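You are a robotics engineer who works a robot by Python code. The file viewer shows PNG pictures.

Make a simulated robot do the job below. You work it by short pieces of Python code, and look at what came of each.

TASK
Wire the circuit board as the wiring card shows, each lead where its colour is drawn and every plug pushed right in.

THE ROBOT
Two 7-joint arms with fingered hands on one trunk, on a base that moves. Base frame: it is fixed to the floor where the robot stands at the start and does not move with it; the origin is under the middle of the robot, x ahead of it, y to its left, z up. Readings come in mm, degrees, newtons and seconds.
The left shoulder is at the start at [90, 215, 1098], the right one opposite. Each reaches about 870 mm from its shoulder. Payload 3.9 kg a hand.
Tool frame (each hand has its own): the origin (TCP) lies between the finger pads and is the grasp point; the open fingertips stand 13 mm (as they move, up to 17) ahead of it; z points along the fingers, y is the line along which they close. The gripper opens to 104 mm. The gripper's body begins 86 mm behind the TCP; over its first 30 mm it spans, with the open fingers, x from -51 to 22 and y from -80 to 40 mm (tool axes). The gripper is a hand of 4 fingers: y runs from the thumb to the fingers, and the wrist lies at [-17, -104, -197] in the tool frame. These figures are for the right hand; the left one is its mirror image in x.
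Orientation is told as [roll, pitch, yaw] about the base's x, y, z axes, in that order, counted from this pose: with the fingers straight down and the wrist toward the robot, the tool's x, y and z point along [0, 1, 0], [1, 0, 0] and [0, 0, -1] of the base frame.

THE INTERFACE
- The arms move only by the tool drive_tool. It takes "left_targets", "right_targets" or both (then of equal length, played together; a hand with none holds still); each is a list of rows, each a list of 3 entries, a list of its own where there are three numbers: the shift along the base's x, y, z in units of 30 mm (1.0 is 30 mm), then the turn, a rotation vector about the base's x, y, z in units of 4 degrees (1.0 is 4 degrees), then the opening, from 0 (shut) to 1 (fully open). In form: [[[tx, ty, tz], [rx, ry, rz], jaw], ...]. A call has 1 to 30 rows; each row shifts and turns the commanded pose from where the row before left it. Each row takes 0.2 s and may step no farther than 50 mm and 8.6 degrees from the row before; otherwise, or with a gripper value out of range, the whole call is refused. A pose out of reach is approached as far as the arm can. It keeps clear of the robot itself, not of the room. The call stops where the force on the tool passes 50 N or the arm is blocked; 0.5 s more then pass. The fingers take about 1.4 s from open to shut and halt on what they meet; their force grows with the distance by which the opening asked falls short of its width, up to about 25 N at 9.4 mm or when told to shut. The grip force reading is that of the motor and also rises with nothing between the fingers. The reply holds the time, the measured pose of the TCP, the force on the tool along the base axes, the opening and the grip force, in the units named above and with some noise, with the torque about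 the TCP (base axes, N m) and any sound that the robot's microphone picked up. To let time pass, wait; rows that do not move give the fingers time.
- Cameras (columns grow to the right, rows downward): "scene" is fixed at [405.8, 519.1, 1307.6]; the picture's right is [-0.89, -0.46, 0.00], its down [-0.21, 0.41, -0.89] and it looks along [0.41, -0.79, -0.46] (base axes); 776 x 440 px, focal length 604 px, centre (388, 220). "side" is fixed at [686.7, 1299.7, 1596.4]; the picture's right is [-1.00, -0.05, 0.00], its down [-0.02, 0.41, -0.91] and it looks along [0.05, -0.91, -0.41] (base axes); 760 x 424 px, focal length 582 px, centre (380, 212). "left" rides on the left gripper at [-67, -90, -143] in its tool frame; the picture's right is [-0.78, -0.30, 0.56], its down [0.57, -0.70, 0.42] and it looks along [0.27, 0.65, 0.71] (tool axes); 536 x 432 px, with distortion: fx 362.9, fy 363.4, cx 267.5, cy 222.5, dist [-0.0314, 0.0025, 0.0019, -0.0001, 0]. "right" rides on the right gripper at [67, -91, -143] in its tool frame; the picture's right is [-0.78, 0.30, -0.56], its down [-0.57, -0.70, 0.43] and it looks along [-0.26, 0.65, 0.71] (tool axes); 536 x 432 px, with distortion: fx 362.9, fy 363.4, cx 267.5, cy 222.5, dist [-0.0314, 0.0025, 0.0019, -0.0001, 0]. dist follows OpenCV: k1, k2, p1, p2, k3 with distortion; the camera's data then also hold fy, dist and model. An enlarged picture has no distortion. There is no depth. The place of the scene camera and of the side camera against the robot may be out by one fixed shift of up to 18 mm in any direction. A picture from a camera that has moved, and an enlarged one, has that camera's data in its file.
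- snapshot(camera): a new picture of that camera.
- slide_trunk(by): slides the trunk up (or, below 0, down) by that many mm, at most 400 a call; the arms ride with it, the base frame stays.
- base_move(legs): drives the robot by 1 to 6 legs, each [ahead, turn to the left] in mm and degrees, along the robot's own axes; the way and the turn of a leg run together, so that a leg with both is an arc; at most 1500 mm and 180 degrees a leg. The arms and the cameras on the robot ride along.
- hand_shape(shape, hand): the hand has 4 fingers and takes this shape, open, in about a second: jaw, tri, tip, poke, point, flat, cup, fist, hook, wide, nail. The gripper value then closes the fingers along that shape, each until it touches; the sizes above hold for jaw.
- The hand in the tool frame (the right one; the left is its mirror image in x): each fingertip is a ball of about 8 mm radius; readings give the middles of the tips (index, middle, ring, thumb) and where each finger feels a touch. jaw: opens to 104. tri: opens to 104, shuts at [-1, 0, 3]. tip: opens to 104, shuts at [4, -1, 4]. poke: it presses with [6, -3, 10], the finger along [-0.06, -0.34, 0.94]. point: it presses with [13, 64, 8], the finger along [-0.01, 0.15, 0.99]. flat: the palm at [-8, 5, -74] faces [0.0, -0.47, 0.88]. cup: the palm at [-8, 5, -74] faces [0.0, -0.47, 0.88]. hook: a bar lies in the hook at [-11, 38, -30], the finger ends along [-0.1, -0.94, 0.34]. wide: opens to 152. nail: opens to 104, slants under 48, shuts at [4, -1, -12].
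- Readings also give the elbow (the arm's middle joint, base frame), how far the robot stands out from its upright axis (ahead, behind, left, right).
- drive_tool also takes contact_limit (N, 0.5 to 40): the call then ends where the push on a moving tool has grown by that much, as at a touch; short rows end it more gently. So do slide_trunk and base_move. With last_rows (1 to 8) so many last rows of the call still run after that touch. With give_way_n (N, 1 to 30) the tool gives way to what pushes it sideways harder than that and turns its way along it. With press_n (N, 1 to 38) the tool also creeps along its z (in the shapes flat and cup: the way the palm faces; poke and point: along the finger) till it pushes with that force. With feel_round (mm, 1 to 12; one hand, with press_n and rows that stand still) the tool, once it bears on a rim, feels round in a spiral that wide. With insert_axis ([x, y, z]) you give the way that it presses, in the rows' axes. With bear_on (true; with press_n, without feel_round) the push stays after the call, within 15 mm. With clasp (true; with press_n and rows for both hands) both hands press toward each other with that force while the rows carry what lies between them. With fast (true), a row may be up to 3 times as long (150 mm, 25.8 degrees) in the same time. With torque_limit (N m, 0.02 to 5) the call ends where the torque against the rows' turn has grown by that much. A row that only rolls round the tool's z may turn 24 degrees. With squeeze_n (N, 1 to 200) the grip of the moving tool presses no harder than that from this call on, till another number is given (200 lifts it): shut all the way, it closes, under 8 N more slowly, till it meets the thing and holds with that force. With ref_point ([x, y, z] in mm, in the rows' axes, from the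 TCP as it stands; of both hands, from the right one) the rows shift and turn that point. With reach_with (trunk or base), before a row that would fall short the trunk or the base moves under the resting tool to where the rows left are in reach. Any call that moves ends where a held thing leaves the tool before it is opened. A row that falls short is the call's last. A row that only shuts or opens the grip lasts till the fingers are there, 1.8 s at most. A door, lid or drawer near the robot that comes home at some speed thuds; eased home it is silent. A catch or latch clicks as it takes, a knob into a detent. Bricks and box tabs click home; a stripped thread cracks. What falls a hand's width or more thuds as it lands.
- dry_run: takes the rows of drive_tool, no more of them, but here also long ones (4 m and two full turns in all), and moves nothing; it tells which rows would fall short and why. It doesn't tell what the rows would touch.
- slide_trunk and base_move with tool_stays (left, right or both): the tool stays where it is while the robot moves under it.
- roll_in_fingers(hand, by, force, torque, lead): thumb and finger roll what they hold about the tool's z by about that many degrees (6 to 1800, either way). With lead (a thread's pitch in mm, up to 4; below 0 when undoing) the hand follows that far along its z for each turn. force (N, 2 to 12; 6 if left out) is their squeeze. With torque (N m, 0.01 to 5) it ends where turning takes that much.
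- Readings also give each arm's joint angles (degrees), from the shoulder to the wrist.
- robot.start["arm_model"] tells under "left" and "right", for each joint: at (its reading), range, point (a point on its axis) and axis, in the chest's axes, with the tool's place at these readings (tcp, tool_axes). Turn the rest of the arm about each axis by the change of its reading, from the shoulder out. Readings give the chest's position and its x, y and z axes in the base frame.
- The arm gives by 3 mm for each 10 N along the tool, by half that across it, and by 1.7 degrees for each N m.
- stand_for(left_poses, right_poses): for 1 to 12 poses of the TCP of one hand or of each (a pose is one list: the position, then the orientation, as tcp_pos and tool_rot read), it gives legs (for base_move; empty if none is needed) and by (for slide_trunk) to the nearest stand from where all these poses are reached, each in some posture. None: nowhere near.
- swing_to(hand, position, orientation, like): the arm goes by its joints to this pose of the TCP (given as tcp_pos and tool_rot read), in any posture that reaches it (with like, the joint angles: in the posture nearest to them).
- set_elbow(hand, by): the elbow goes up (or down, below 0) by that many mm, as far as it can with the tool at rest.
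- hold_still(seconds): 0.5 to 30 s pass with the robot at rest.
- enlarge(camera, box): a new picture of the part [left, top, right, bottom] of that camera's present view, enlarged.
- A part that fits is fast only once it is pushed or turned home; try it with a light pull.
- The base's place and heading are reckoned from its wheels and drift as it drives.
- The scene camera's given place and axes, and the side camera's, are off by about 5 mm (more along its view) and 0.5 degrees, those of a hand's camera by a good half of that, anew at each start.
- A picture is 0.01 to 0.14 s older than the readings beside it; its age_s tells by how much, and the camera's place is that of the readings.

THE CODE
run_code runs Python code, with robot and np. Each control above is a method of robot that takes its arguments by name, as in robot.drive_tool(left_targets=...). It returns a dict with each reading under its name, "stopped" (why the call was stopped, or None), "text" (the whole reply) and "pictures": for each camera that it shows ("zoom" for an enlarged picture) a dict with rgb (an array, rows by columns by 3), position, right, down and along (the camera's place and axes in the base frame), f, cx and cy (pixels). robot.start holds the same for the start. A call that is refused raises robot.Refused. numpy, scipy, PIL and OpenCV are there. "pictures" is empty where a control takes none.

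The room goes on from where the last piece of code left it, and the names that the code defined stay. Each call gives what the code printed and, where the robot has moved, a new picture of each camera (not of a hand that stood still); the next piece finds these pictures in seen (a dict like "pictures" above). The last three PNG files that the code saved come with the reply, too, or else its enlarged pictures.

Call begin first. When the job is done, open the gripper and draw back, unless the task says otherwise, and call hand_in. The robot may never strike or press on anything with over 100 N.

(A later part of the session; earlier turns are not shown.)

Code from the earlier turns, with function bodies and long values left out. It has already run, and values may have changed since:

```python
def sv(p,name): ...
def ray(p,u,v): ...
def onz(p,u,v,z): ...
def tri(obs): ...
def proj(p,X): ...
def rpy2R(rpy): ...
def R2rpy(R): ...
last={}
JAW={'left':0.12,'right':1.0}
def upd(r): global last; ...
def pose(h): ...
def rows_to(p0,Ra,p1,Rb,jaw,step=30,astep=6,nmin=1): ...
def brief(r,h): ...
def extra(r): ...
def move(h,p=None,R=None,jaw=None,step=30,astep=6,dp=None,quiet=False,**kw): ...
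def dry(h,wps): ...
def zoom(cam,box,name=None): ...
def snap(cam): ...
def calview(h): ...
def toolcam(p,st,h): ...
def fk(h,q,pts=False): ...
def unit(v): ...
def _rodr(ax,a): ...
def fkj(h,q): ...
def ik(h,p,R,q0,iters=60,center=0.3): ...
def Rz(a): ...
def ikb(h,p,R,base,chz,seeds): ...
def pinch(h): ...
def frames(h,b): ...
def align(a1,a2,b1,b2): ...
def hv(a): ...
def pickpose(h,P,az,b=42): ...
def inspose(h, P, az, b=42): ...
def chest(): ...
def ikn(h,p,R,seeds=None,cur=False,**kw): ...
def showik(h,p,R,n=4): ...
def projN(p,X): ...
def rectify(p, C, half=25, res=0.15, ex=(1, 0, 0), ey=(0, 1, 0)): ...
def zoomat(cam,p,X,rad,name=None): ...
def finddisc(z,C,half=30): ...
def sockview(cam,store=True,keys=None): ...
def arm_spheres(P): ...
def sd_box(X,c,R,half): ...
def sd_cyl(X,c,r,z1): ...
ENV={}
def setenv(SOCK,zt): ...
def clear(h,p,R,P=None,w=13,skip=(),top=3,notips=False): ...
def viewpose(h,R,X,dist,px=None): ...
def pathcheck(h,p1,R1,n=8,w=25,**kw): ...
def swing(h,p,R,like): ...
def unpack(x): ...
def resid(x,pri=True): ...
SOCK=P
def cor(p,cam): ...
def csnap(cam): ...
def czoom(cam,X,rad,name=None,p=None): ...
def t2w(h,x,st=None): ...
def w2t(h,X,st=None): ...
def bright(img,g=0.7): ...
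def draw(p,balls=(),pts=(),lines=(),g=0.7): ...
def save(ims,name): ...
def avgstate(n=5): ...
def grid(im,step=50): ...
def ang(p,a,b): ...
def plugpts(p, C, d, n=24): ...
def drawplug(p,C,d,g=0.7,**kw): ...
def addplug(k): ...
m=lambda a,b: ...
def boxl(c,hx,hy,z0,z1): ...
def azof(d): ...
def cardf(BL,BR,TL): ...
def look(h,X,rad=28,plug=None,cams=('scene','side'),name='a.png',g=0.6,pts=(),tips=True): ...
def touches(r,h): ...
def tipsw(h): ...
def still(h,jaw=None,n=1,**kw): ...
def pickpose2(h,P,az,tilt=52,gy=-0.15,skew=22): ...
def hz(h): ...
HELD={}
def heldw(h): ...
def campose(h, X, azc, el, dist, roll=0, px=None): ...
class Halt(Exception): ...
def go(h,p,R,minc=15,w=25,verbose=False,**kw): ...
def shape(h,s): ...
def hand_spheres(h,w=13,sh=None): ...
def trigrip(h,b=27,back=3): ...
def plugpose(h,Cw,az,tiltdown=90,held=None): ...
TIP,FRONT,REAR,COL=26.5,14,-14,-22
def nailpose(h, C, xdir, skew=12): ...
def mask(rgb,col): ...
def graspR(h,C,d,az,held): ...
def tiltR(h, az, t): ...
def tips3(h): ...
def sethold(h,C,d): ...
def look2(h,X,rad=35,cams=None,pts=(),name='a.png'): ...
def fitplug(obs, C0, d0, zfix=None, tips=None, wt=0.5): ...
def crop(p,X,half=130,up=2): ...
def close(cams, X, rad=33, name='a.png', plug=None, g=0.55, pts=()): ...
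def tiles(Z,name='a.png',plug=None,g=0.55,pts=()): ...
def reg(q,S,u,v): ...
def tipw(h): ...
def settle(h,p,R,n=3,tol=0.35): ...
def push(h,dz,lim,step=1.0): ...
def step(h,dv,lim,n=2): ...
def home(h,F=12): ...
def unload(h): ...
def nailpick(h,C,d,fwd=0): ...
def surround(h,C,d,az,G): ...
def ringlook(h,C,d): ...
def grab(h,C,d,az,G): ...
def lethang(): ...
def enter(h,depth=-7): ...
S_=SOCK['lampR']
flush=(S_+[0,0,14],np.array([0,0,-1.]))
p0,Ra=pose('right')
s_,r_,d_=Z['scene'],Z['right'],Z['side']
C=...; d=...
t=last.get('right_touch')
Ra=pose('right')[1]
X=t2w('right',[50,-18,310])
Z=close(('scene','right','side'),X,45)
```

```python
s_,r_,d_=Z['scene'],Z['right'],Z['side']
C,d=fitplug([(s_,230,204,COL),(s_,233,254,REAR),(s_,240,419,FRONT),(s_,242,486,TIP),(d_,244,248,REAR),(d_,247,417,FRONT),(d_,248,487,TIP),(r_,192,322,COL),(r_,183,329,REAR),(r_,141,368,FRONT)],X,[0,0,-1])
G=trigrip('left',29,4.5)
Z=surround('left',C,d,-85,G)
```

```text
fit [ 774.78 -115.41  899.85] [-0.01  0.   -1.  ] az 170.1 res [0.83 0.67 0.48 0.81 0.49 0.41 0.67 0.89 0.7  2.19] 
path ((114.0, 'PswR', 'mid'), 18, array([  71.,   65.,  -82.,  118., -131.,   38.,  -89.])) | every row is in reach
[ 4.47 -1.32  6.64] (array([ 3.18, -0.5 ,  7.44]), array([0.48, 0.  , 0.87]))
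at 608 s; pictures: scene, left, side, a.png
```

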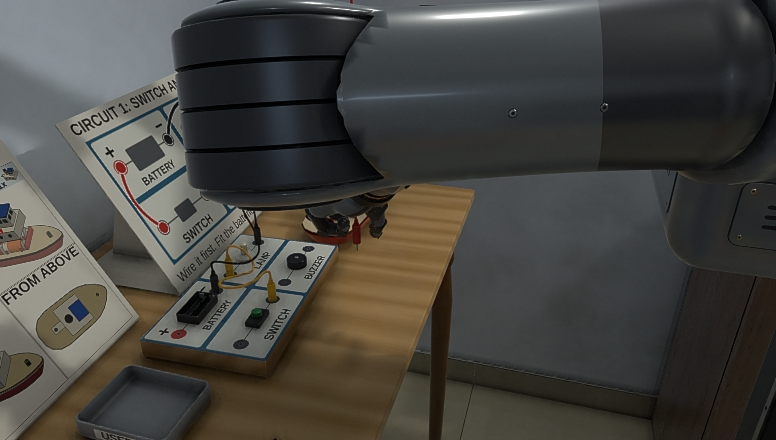

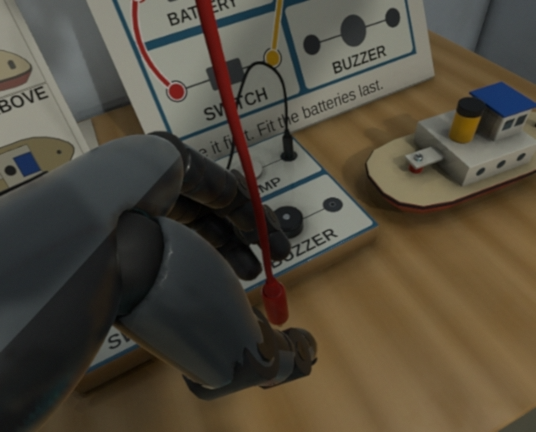

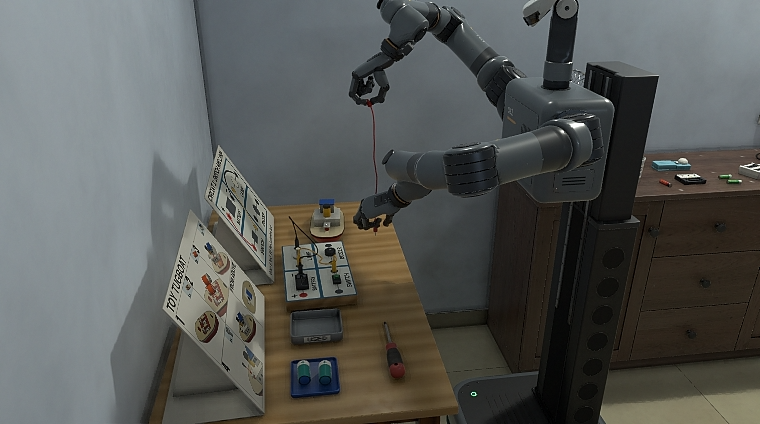

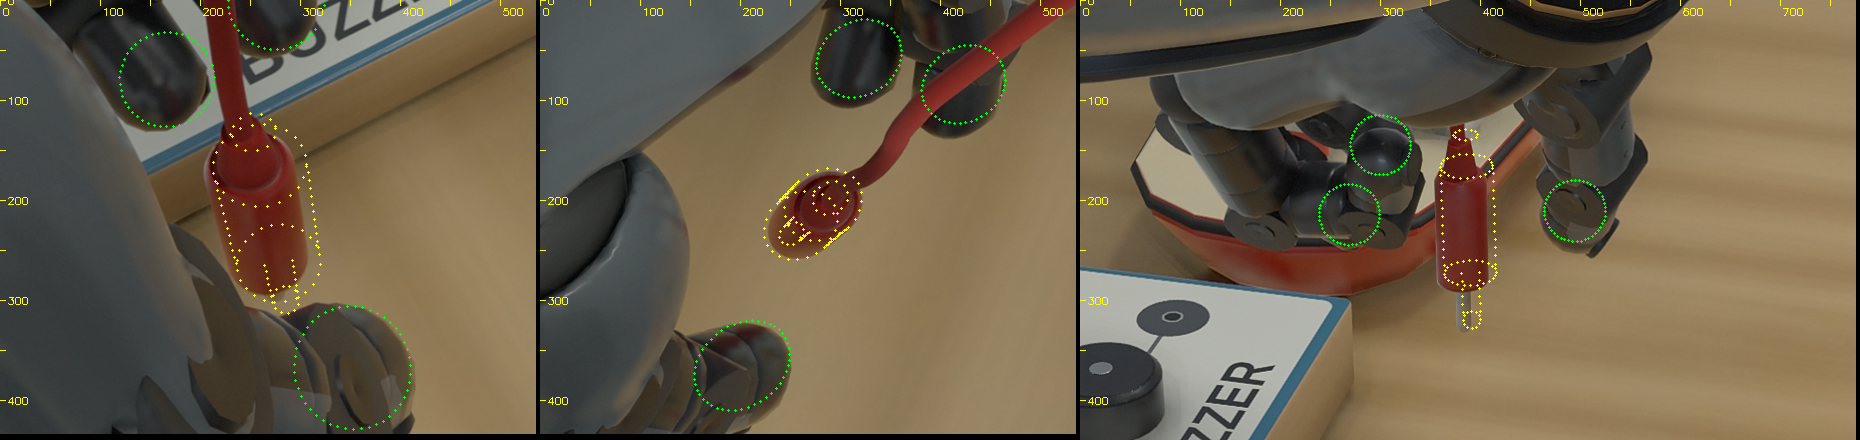

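```python
l_,r_,s_=Z['left'],Z['right'],Z['scene']
C,d=fitplug([(l_,243,133,COL),(l_,250,165,REAR),(l_,267,262,FRONT),(r_,290,199,COL),(r_,286,205,REAR),(s_,379,137,COL),(s_,383,281,FRONT),(s_,385,325,TIP)],C,d)
G=trigrip('left',28,4.5)
grab('left',C,d,-85,G)
HELD['left']=(np.array([1.5,0,8.]),unit([0.18,-0.1,0.98]))
go('right',np.array([815,-240,1165.]),tiltR('right',88,15),step=12,astep=3,w=8)
go('left',np.array([805,-85,1000.]),tiltR('left',-85,20),step=12,astep=3,w=8)
go('right',np.array([825,-290,1060.]),tiltR('right',90,30),step=12,astep=3,w=8)
go('left',np.array([815,-70,1135.]),tiltR('left',-85,12),step=12,astep=3,w=8)
go('right',np.array([812,-165,925.]),tiltR('right',85,36),step=12,astep=3,w=8)
t=last.get('left_touch'); print(t); assert t and all(t[i] for i in (0,1,3))
lethang()
ZL=close(('scene','side'),heldw('left')[0],33,name='b.png')
A=t2w('left',[0,0,0])+[-20,-16,-280]
Z=close(('scene','left','side'),A,50)
```

```text
fit [ 775.43 -114.3   898.98] [-0.01  0.03 -1.  ] az 100.3 res [0.85 0.53 0.12 0.87 1.3  0.83 0.65 0.21] 
[3.02 0.04 6.56] [ 3.11 -0.5   7.47]
left t 611.1 pos [775.4, -114.1, 906.5] F [0.02, -0.01, -0.05] w 1.8 ff 4.3 touch [[-3.9, 3.3, 3.1], [7.3, 4.4, 4.8], None, [1.3, -4.8, 2.5]] stop None
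left t 612.2 pos [775.4, -114.1, 906.5] F [0.03, -0.15, -0.16] w 1.1 ff 11.5 touch [[-3.5, 3.6, 3.0], [7.0, 5.3, 6.8], None, [1.3, -5.9, 2.8]] stop None
[[-6.1, 5.9, 4.0], [10.8, 8.1, 3.6], [29.5, -4.8, -64.8], [-0.5, -10.2, 2.8]]
[[-3.1, 3.8, 2.9], [7.2, 3.6, 4.6], None, [0.4, -4.2, 4.0]]
right t 627.4 pos [812.6, -166.7, 923.6] F [-0.09, -0.09, -0.1] w 36.5 ff 0.0 touch None stop None
right t 633.8 pos [815.3, -216.2, 904.6] F [0.18, 0.27, 0.2] w 43.3 ff 0.0 touch None stop None
at 638 s; pictures: scene, right, left, side, b.png, a.png
```

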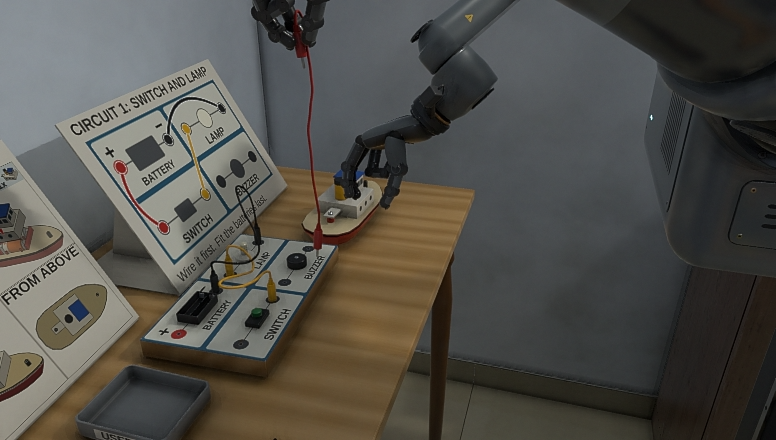

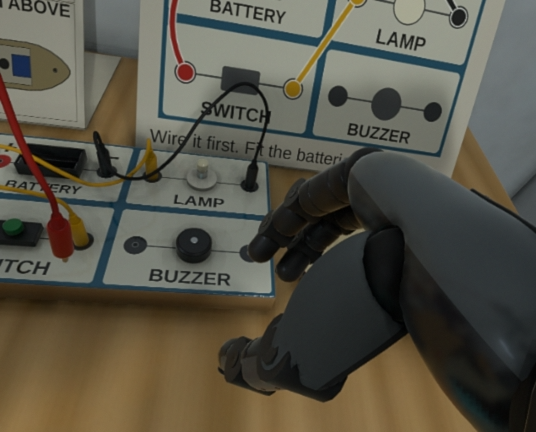

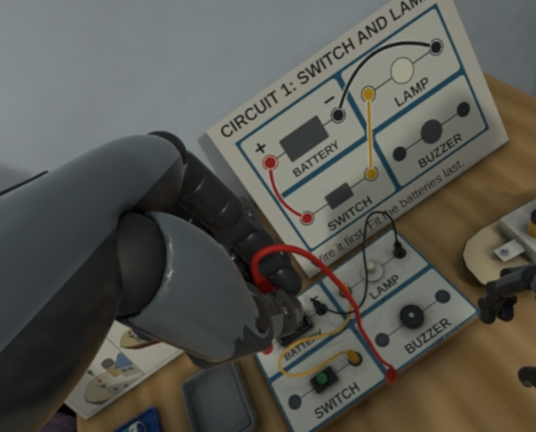

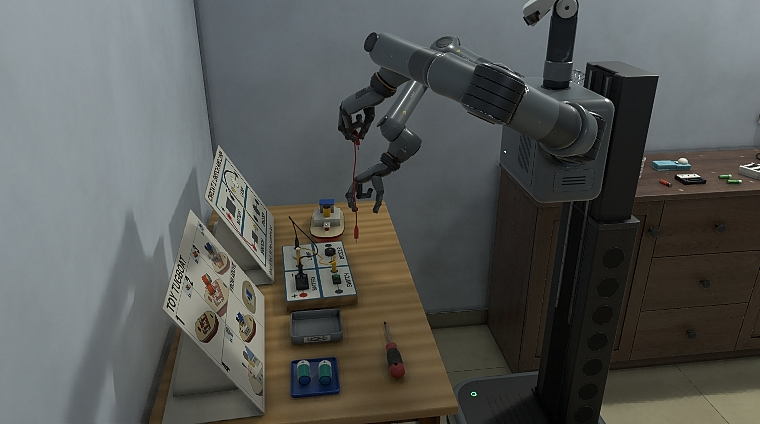

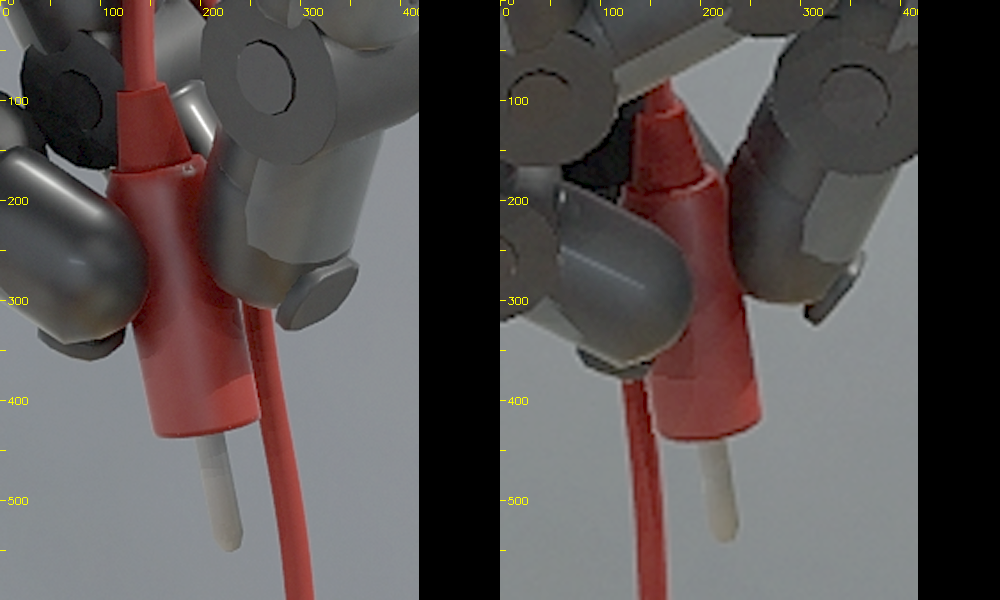

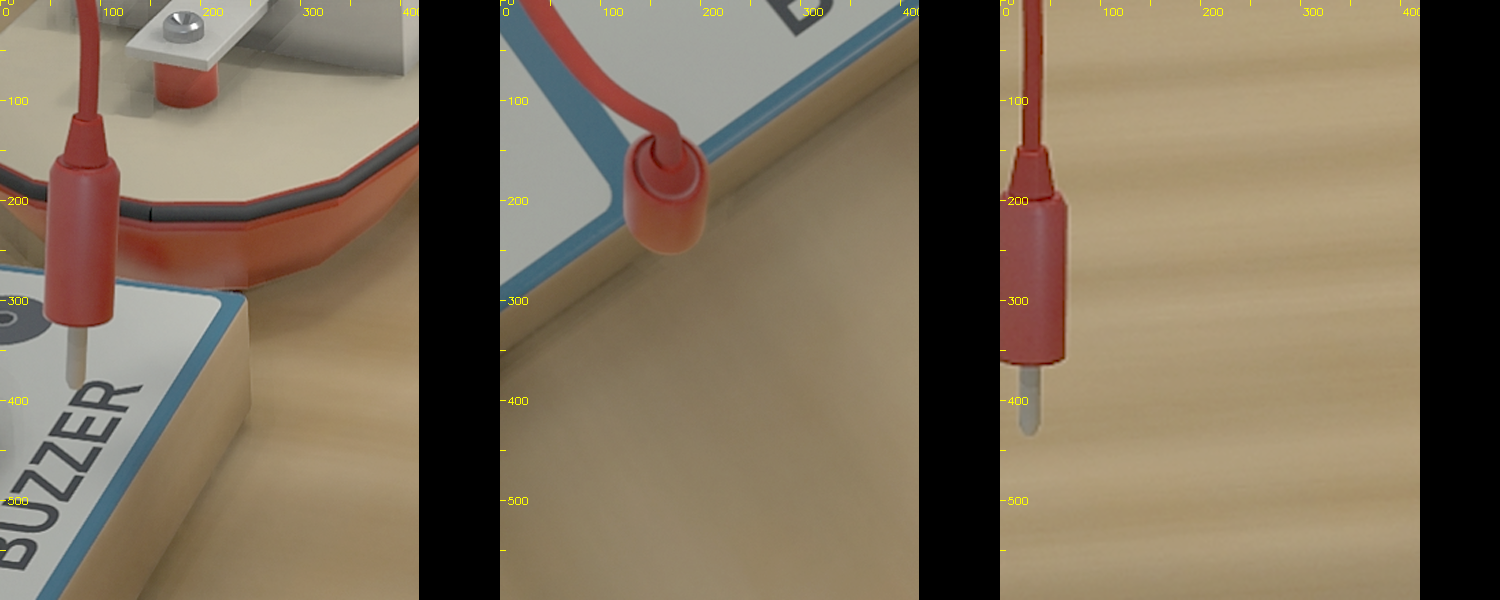

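```python
s_,d_=ZL['scene'],ZL['side']
C,d=fitplug([(s_,141,88,COL),(s_,154,165,REAR),(s_,207,428,FRONT),(s_,228,536,TIP),(d_,160,106,COL),(d_,171,182,REAR),(d_,208,426,FRONT),(d_,224,528,TIP)],*heldw('left'),tips=tips3('left'),wt=0.2); sethold('left',C,d)
s_,l_,d_=Z['scene'],Z['left'],Z['side']
C,d=fitplug([(s_,88,119,COL),(s_,85,163,REAR),(s_,79,314,FRONT),(s_,76,380,TIP),(d_,32,150,COL),(d_,31,194,REAR),(d_,30,426,TIP),(l_,167,156,COL),(l_,166,168,REAR),(l_,167,212,FRONT)],A+[25,0,10],[0,0,-1])
GR=trigrip('right',28,4.5)
Z=surround('right',C,d,85,GR)
```

```text
fit [ 818.34  -68.05 1159.43] [-0.13 -0.04 -0.99] az -161.3 res [0.05 0.19 0.42 0.17 0.53 0.13 0.34 0.2 ] [-1.55 -0.7   0.96]
held left (array([3.35, 2.52, 6.73]), array([ 0.17, -0.13,  0.98]))
fit [827.35 -94.33 886.44] [ 0.01  0.14 -0.99] az 86.2 res [0.58 0.38 0.28 0.16 0.58 0.54 0.61 0.73 1.01 1.13] 
path ((102.6, 'board', 'mid'), 17, array([  33.,   88.,  -52.,  124., -140.,   31.,  -79.])) | every row is in reach
[-3.67 -1.15  7.55] (array([-3.11, -0.5 ,  7.47]), array([-0.47,  0.  ,  0.88]))
at 642 s; pictures: scene, right, side, a.png
```

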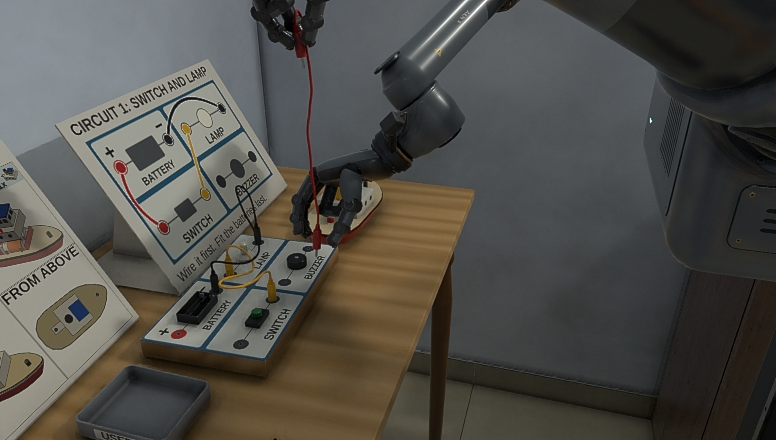

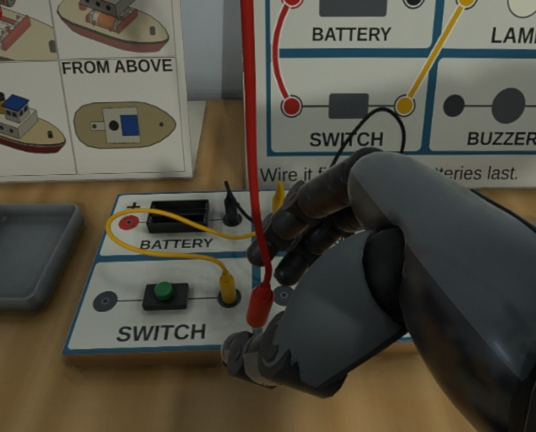

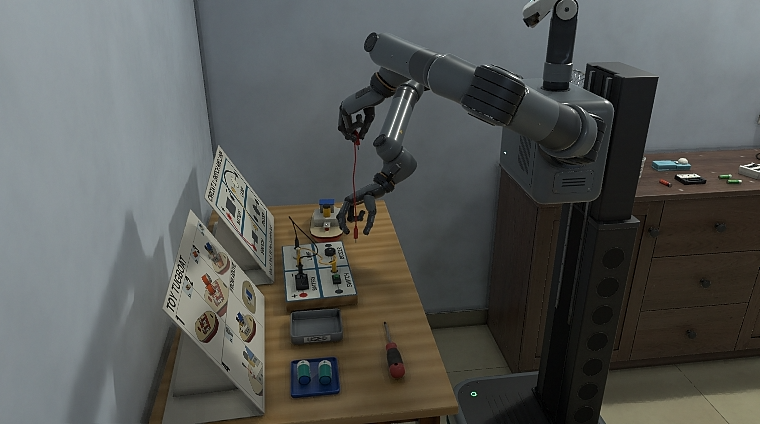

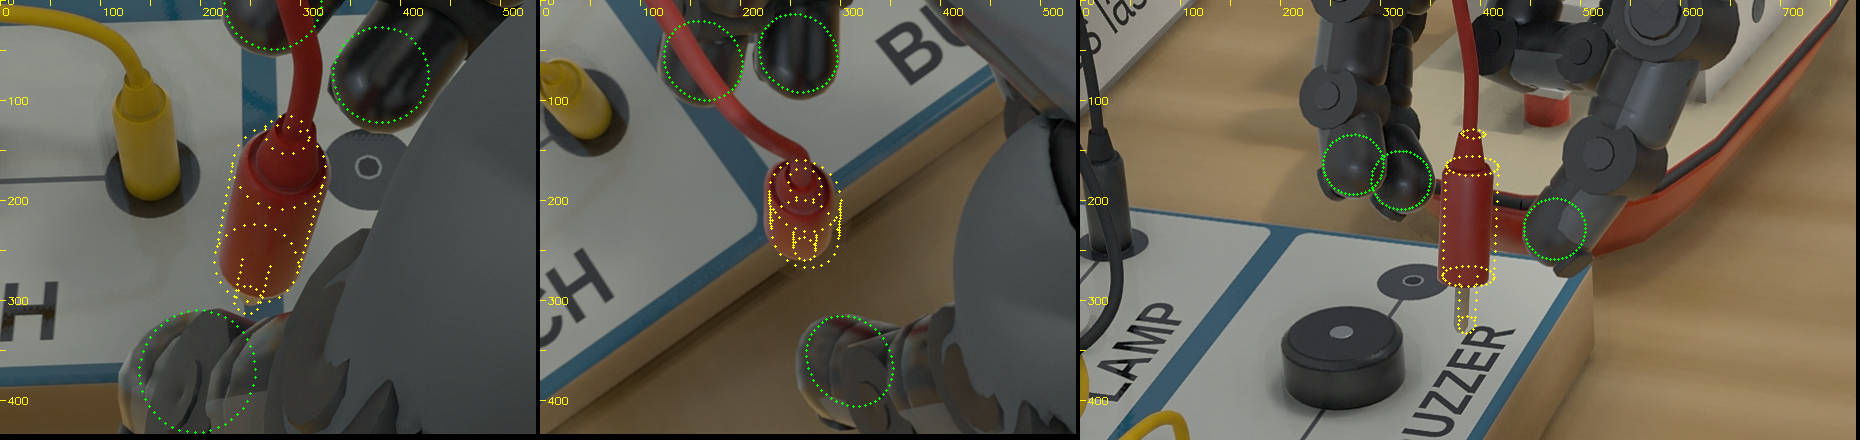

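```python
grab('right',C,d,85,GR)
HELD['right']=(np.array([-3.4,0,7.5]),unit([-0.27,-0.1,0.96]))
go('left',np.array([850,50,1060.]),tiltR('left',-85,12),step=12,w=8)
go('right',np.array([800,-80,920.]),tiltR('right',85,18),step=12,w=8)
ENV['tray']=lambda X: sd_box(X,np.array([893,166,760.]),Rz(11),np.array([62,50,28]))
for az in (-100,-90,-80,-70,-60,-50,-40):
    p,R=plugpose('left',SOCK['bat+']+[0,0,14],az); o=ikn('left',p,R,cur=True); print(az,clear('left',p,R,w=10,top=1,skip=('board',)),clear('left',p,R,o[0][2] if o else None,w=26,top=3,skip=('board',)),[(round(m),q.round(0)) for m,q,P_ in o])
addplug('bat+')
for az in (15,30,45,60,75,90,105,120):
    p,R=plugpose('right',SOCK['swL']+[0,0,14],az); o=ikn('right',p,R,cur=True); print(az,clear('right',p,R,w=26,top=3,skip=('board',)),[(round(m),q.round(0)) for m,q,P_ in o])
del ENV['Pbat+']
Z=close(('scene','side'),heldw('right')[0],33)
```

```text
[-2.69  0.94  6.52] [-3.11 -0.5   7.47]
right t 644.5 pos [826.5, -95.9, 893.4] F [-0.01, 0.09, -0.01] w 3.1 ff 3.1 touch [[3.7, 3.3, 3.2], [-6.7, 4.2, 6.6], None, [-0.7, -4.9, 3.6]] stop None
right t 645.9 pos [826.5, -95.9, 893.4] F [0.21, 0.03, 0.13] w 1.2 ff 12.0 touch [[4.2, 4.2, 2.7], [-6.7, 4.2, 9.0], None, [-1.5, -5.0, 3.4]] stop None
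[[6.7, 8.4, 4.0], [-11.6, 8.0, 4.3], [-29.9, -3.8, -64.1], [0.4, -11.4, 2.9]]
-100 [(2.7, 'bat', 'index')] [(1.3, 'bat', 'index'), (37.5, 'table', 'thumb'), (41.8, 'tray', 'thumb')] [(19, array([  73.,   43.,  -97.,   65.,  -95.,   15., -153.]))]
-90 [(3.4, 'bat', 'index')] [(2.7, 'bat', 'index'), (37.5, 'table', 'thumb'), (44.5, 'tray', 'mid')] [(40, array([  76.,   42.,  -97.,   70., -124.,   23., -114.]))]
-80 [(4.5, 'bat', 'index')] [(4.7, 'bat', 'index'), (37.5, 'table', 'thumb'), (41.6, 'tray', 'mid')] [(28, array([  77.,   40.,  -96.,   73., -136.,   33.,  -95.]))]
-70 [(5.9, 'bat', 'index')] [(7.5, 'bat', 'index'), (37.5, 'table', 'thumb'), (39.0, 'tray', 'mid')] [(27, array([  82.,   36., -103.,   73., -137.,   41.,  -79.]))]
-60 [(7.7, 'bat', 'index')] [(7.0, 'bat', 'thumb'), (36.6, 'tray', 'mid'), (37.5, 'table', 'thumb')] [(30, array([  86.,   31., -107.,   71., -134.,   48.,  -69.]))]
-50 [(6.0, 'bat', 'thumb')] [(2.9, 'bat', 'thumb'), (34.4, 'tray', 'mid'), (37.5, 'table', 'thumb')] [(35, array([  88.,   27., -109.,   67., -129.,   55.,  -63.]))]
-40 [(4.0, 'bat', 'thumb')] [(-0.8, 'bat', 'thumb'), (32.6, 'tray', 'mid'), (37.5, 'table', 'thumb')] [(38, array([  88.,   22., -109.,   62., -125.,   61.,  -58.]))]
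15 [(8.4, 'sw', 'mid'), (33.6, 'tray', 'thumb'), (39.6, 'table', 'thumb')] [(12, array([  84.,  -11., -103.,   23., -110.,   93.,  -31.]))]
30 [(7.2, 'sw', 'mid'), (34.6, 'tray', 'thumb'), (39.6, 'table', 'thumb')] [(21, array([  89.,   -2., -108.,   45., -110.,   86.,  -31.]))]
45 [(7.3, 'sw', 'mid'), (36.4, 'tray', 'thumb'), (39.6, 'table', 'thumb')] [(28, array([  92.,    5., -110.,   59., -115.,   78.,  -33.]))]
60 [(8.5, 'sw', 'mid'), (39.6, 'table', 'thumb'), (39.8, 'tray', 'thumb')] [(34, array([  93.,   11., -111.,   70., -122.,   70.,  -37.]))]
75 [(11.1, 'sw', 'mid'), (39.6, 'table', 'thumb'), (42.0, 'bat', 'index')] [(34, array([  94.,   17., -112.,   78., -130.,   61.,  -43.]))]
90 [(15.5, 'sw', 'mid'), (39.5, 'Pbat+', 'index'), (39.6, 'table', 'thumb')] [(25, array([  91.,   25., -109.,   84., -139.,   52.,  -52.]))]
105 [(20.7, 'sw', 'mid'), (37.6, 'Pbat+', 'index'), (37.9, 'bat', 'mid')] [(19, array([  81.,   34.,  -98.,   86., -145.,   43.,  -74.]))]
120 [(25.3, 'sw', 'thumb'), (33.1, 'Pbat+', 'mid'), (38.0, 'bat', 'mid')] [(28, array([  72.,   38.,  -90.,   83., -136.,   31., -104.]))]
at 650 s; pictures: scene, right, left, side, a.png
```

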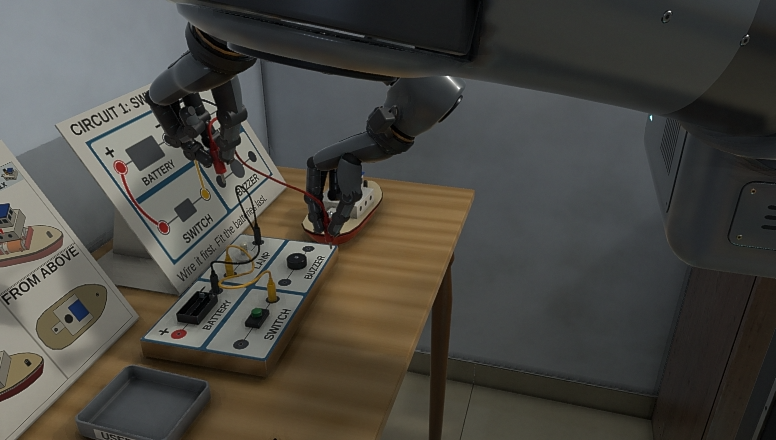

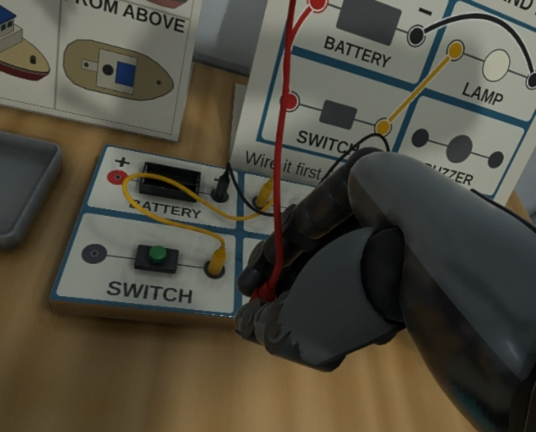

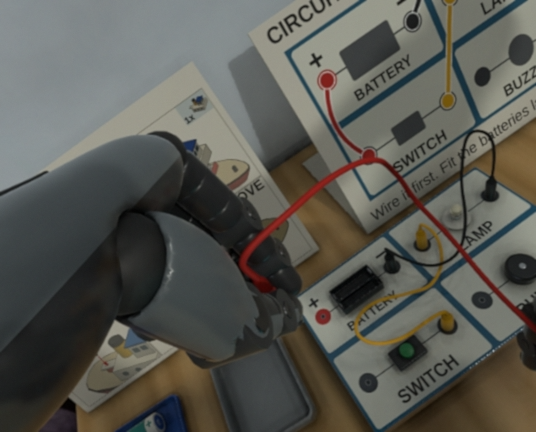

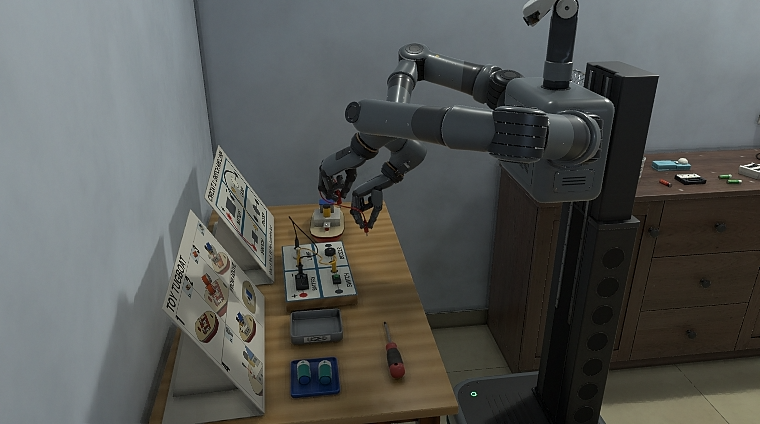

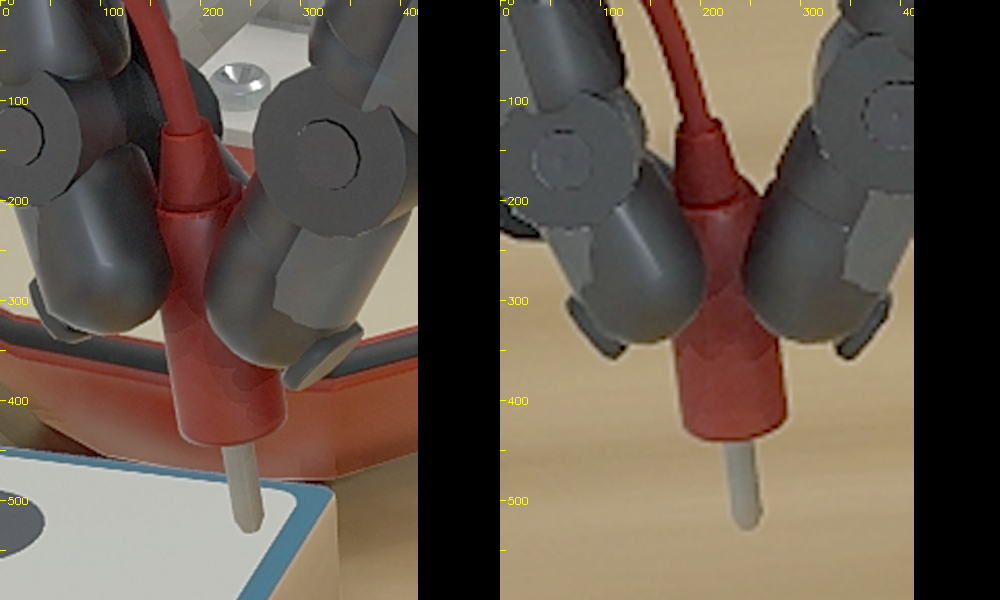

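```python
s_,d_=Z['scene'],Z['side']
C,d=fitplug([(s_,185,128,COL),(s_,195,196,REAR),(s_,234,424,FRONT),(s_,249,519,TIP),(d_,200,125,COL),(d_,210,192,REAR),(d_,236,423,FRONT),(d_,247,516,TIP)],*heldw('right'),tips=tips3('right'),wt=0.2); sethold('right',C,d)
S_=SOCK['bat+'];AZ=-64
go('right',np.array([805,-85,890.]),tiltR('right',85,28),step=12,w=8,verbose=True)
p,R=plugpose('left',S_+[0,0,28.5+14],AZ)
go('left',p*[1,1,0]+[-5,20,945],R,step=12,w=8,verbose=True)
go('left',p+[0,12,50],R,step=10,w=8)
go('left',p,R,step=6,w=8,contact_limit=3,verbose=True)
print(last['left_elbow'],last.get('left_touch'))
Z=close(('scene','right','side'),S_+[0,0,30],40,plug=None,pts=[S_])
```

```text
fit [799.24 -79.88 912.71] [-0.1  -0.03 -0.99] az -164.1 res [0.12 0.24 0.31 0.17 0.33 0.26 0.48 0.27] [ 0.49  2.26 -0.84]
held right (array([-2.46, -1.48,  7.7 ]), array([-0.34, -0.1 ,  0.94]))
path ((76.8, 'PswR', 'index'), 16, array([  68.,   68.,  -83.,  123., -148.,   53.,  -61.])) | every row is in reach
path ((133.9, 'bat', 'thumb'), 38, array([  91.,   50.,  -95.,   86., -126.,   54.,  -87.])) | every row is in reach
path ((27.8, 'bat', 'thumb'), 30, array([  87.,   37., -103.,   76., -134.,   47.,  -75.])) | every row is in reach
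[589.1, 255.0, 1192.5] [[-3.8, 3.9, 1.4], [6.8, 6.6, 3.8], None, [-0.4, -1.5, 3.5]]
at 659 s; pictures: scene, right, left, side, a.png
```

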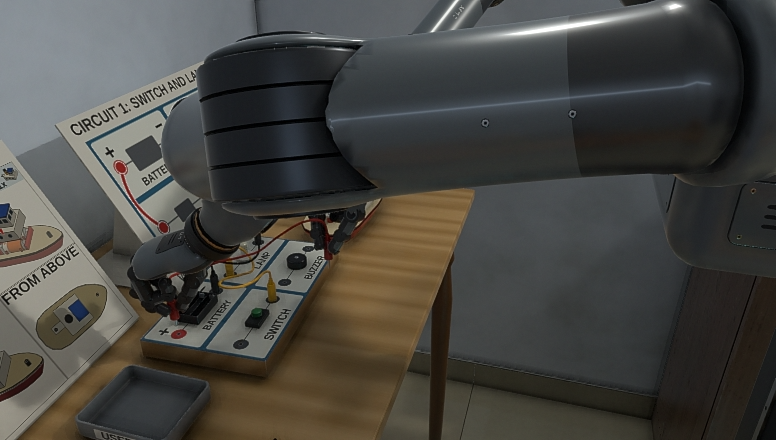

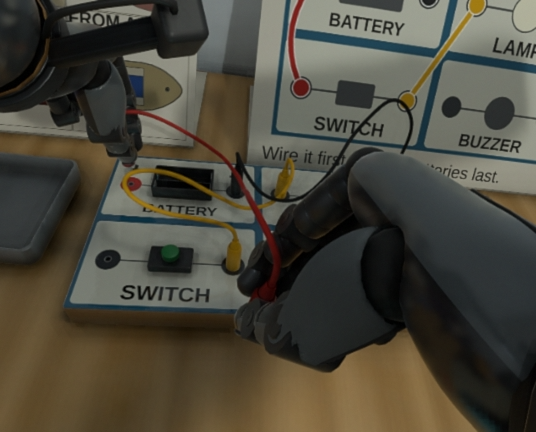

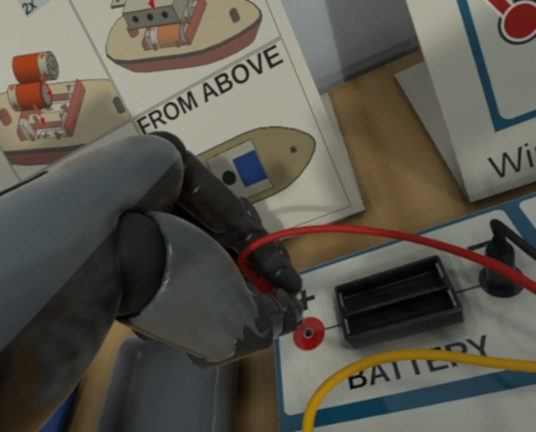

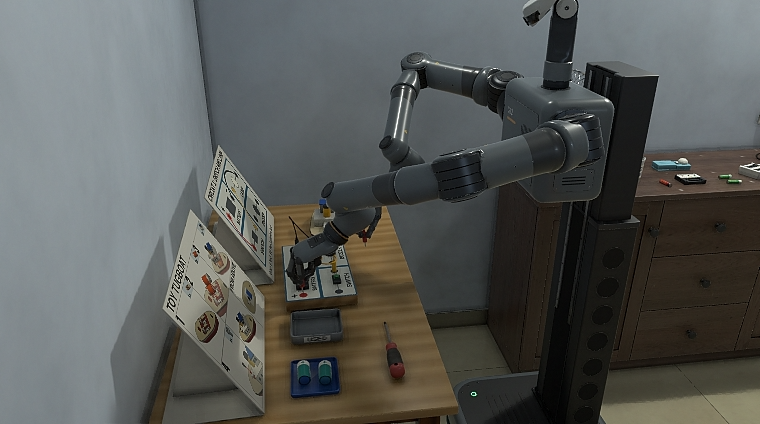

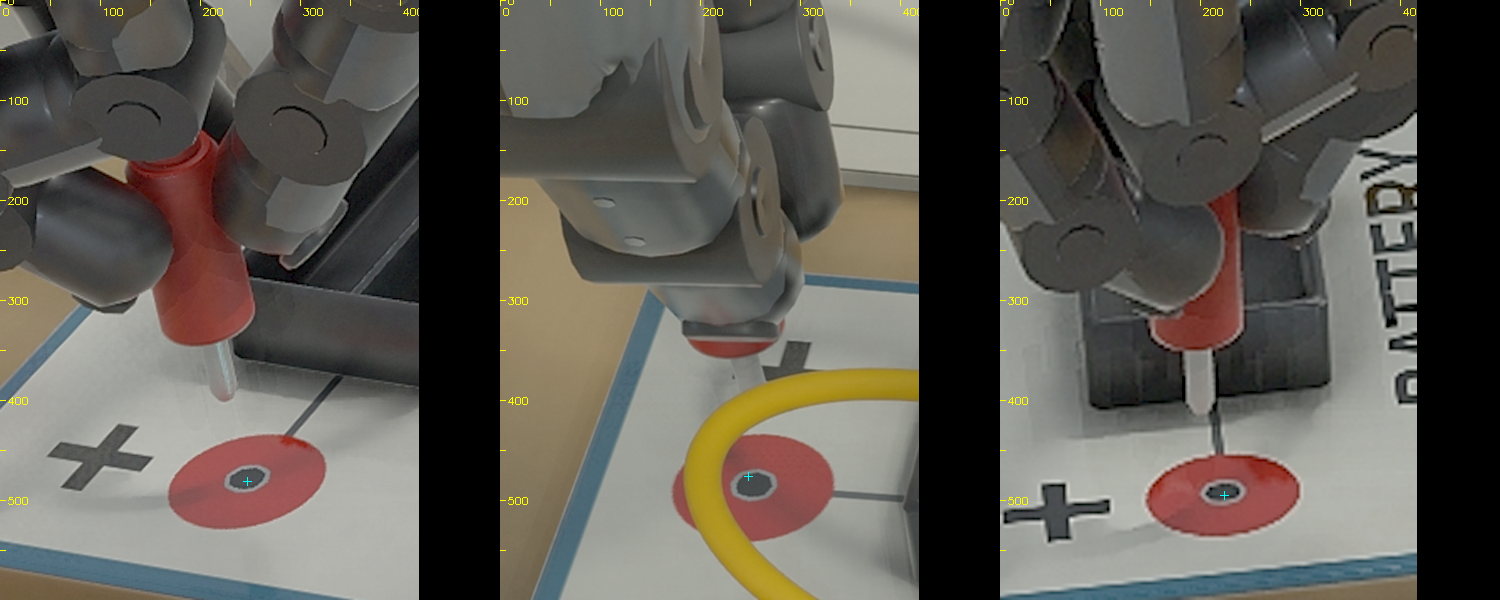

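```python
s_,r_,d_=reg(Z['scene'],S_,247,479),reg(Z['right'],S_,254,485),reg(Z['side'],S_,223,492)
C,d=fitplug([(s_,171,150,REAR),(s_,208,316,FRONT),(s_,224,387,TIP),(d_,198,328,FRONT),(d_,201,402,TIP),(d_,239,215,'e'),(r_,238,326,FRONT),(r_,247,375,'a')],*heldw('left'),tips=tips3('left'),wt=0.2); sethold('left',C,d); print(tipw('left')-S_)
p,R=plugpose('left',S_+[0,0,28.5+5],AZ); go('left',p,R,step=4,astep=2,w=8,minc=5,contact_limit=3)
print(enter('left'))
Z=close(('scene','right','side'),S_+[0,0,18],28,plug=heldw('left'),pts=[S_])
```

```text
fit [947.63  71.82 830.12] [ 0.03 -0.04 -1.  ] az -54.0 res [0.14 0.14 0.34 0.54 0.09 0.09 0.3  0.24] [-0.62 -2.07  2.35]
held left (array([4.26, 3.53, 8.99]), array([ 0.12, -0.11,  0.99]))
[ 2.56 -1.27 11.36]
tip [0.2 1.5 4.4] F [1.0, -0.3, 0.3] | 
tip [-0.2  0.2  1.9] F [0.1, -0.2, 0.2] | 
tip [-0.1  1.3 -0.7] F [0.0, -0.3, -0.3] | 
tip [-0.   1.3 -0.5] F [0.8, 0.0, 1.1] | 
tip [-1.1 -0.9  0.1] F [0.2, 0.0, -0.1] | 
tip [-0.7 -0.9 -0.1] F [0.1, -0.1, 0.2] | 
tip [ 2.   1.1 -1.2] F [0.6, -1.5, 0.2] | 
tip [-0.6  1.5 -2.3] F [0.3, 2.1, 1.1] | 
tip [ 0.8  0.2 -4.5] F [0.5, 1.9, 1.2] | 
tip [ 0.1  0.3 -4.8] F [0.5, 3.6, 3.2] | 
tip [ 0.9  0.5 -7.8] F [-0.6, 3.2, 2.4] | 
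True
at 668 s; pictures: scene, left, side, a.png
```

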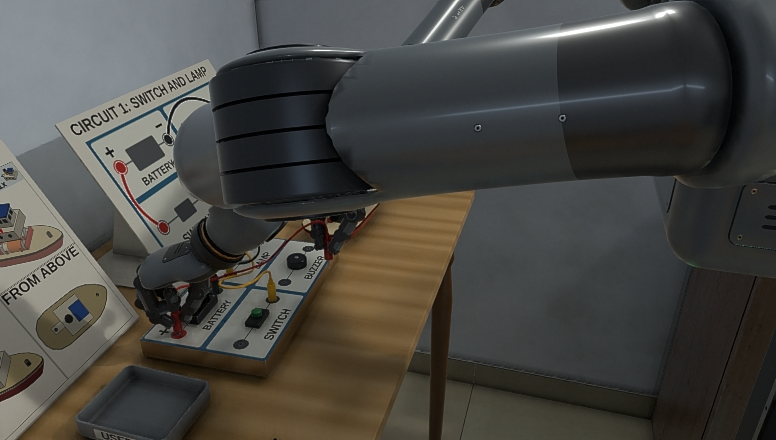

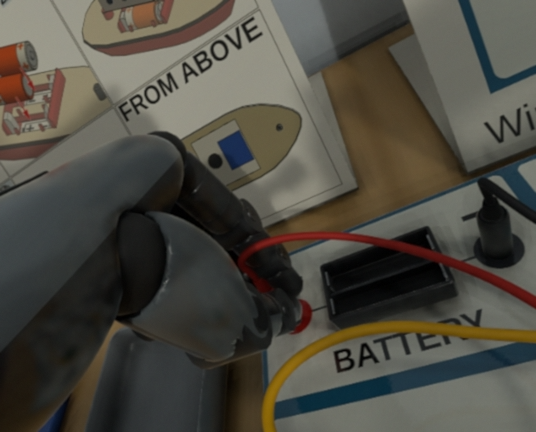

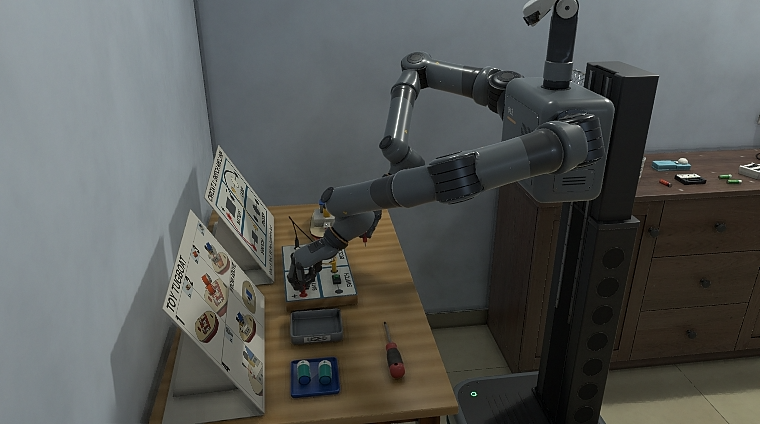

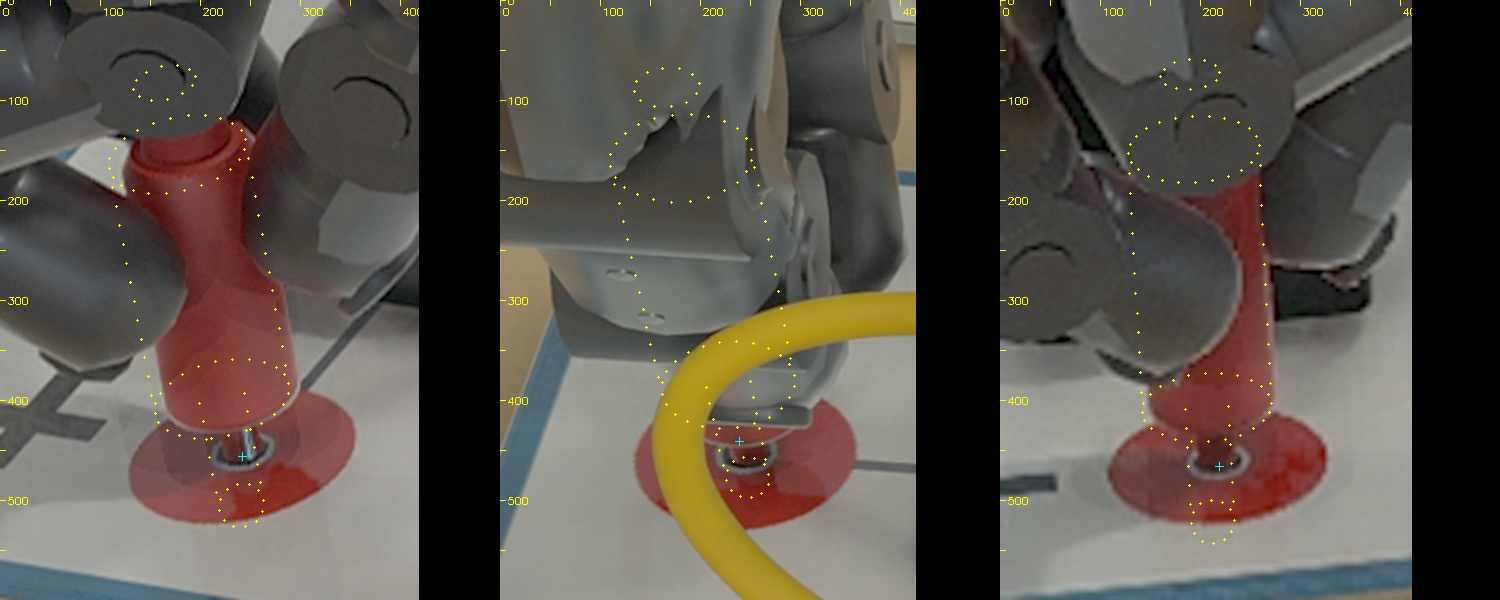

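```python
print(S_, AZ, JAW)
print(pose('left'), pose('right'))
print(HELD)
```

```text
[945.94  71.89 790.3 ] -64 {'left': 0.0, 'right': 0.0}
(array([943.8,  67.2, 819.9]), array([[-0.43,  0.89,  0.16],
       [ 0.89,  0.45, -0.05],
       [-0.11,  0.13, -0.99]])) (array([803.7, -84.6, 889.6]), array([[ 0.07,  1.  ,  0.04],
       [ 0.88, -0.08,  0.47],
       [ 0.47,  0.  , -0.88]]))
{'left': (array([4.26, 3.53, 8.99]), array([ 0.12, -0.11,  0.99])), 'right': (array([-2.46, -1.48,  7.7 ]), array([-0.34, -0.1 ,  0.94]))}
at 668 s; pictures: none, as the robot has not moved
```

```python
print(tipw('left')-S_)
upd(robot.drive_tool(left_targets=[[[0,0.5/30,0],[0,0,0],0.0],[[0,0,0],[0,0,0],0.0]]))
home('left',13)
```

```text
[ 0.87  0.48 -7.8 ]
[ 0.2 -0.2 -7.6] [-0.5, 2.5, 3.88] 
[ 0.8  0.5 -9.4] [-0.38, 2.19, 5.83] 
[  1.    0.4 -11.2] [-0.7, 2.07, 7.24] 
[  0.3   1.2 -14.9] [-0.8, 1.97, 5.66] 
[  1.2   1.3 -14. ] [-1.07, 2.1, 5.92] 
[  1.1   1.2 -14.2] [-1.02, 2.9, 6.96] 
[  1.1   1.3 -14.5] [-1.4, 3.29, 10.04] 
[  2.4   1.1 -16. ] [-1.52, 3.54, 11.86] 
[  2.2   1.1 -16.3] [-1.92, 4.14, 13.06]
at 679 s; pictures: scene, left, side
```

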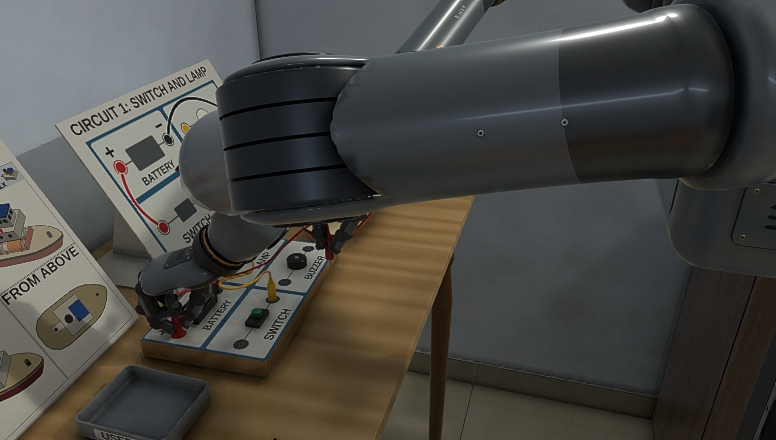

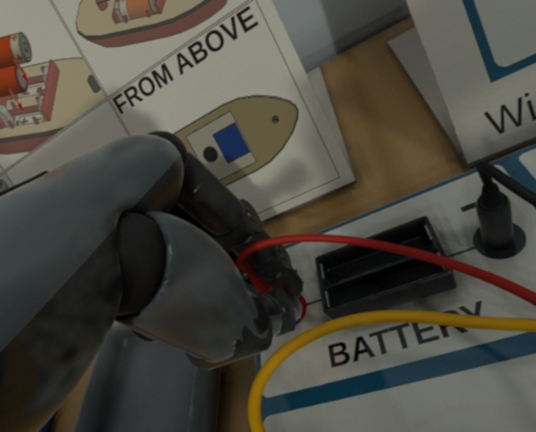

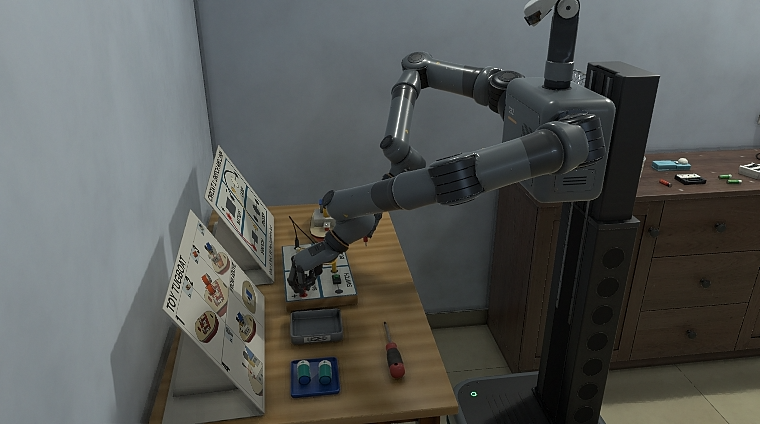

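```python
flush=(S_+[0,0,14],np.array([0,0,-1.])); Z=close(('scene','right','side'),S_+[0,0,14],24,plug=flush,pts=[S_])
```

```text
at 679 s; pictures: a.png
```

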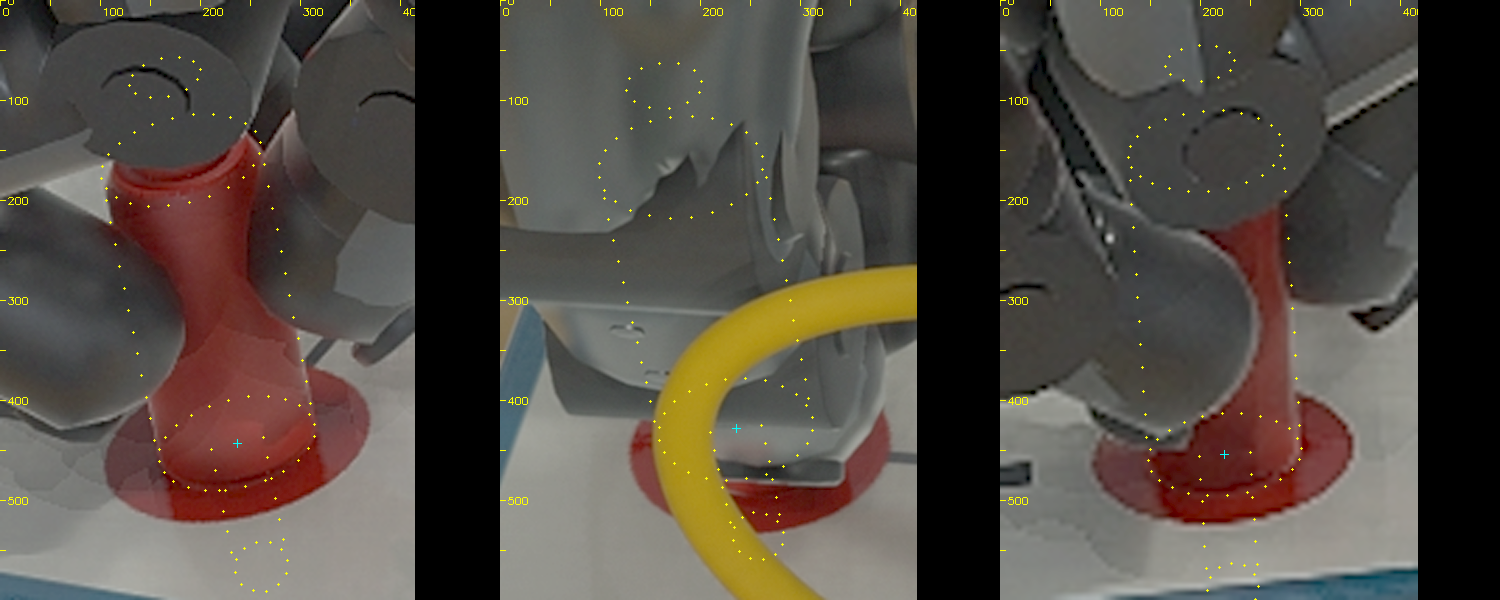

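```python
unload('left'); still('left',0.25,3)
p0,Ra=pose('left')
r=go('left',p0+[0,3,30],Ra,step=6,minc=0,contact_limit=4); print(pose('left')[0], r['left_ft_force'])
Z=close(('scene','right','side'),S_+[0,0,35],55,plug=flush,pts=[S_])
```

```text
unloaded 2.72
left t 685.1 pos [943.8, 66.2, 810.3] F [-0.59, 0.66, 1.07] w 26.4 ff 0.0 touch None stop None
[941.6  68.9 839.6] [0.1, -0.4, -0.5]
at 687 s; pictures: scene, left, side, a.png
```

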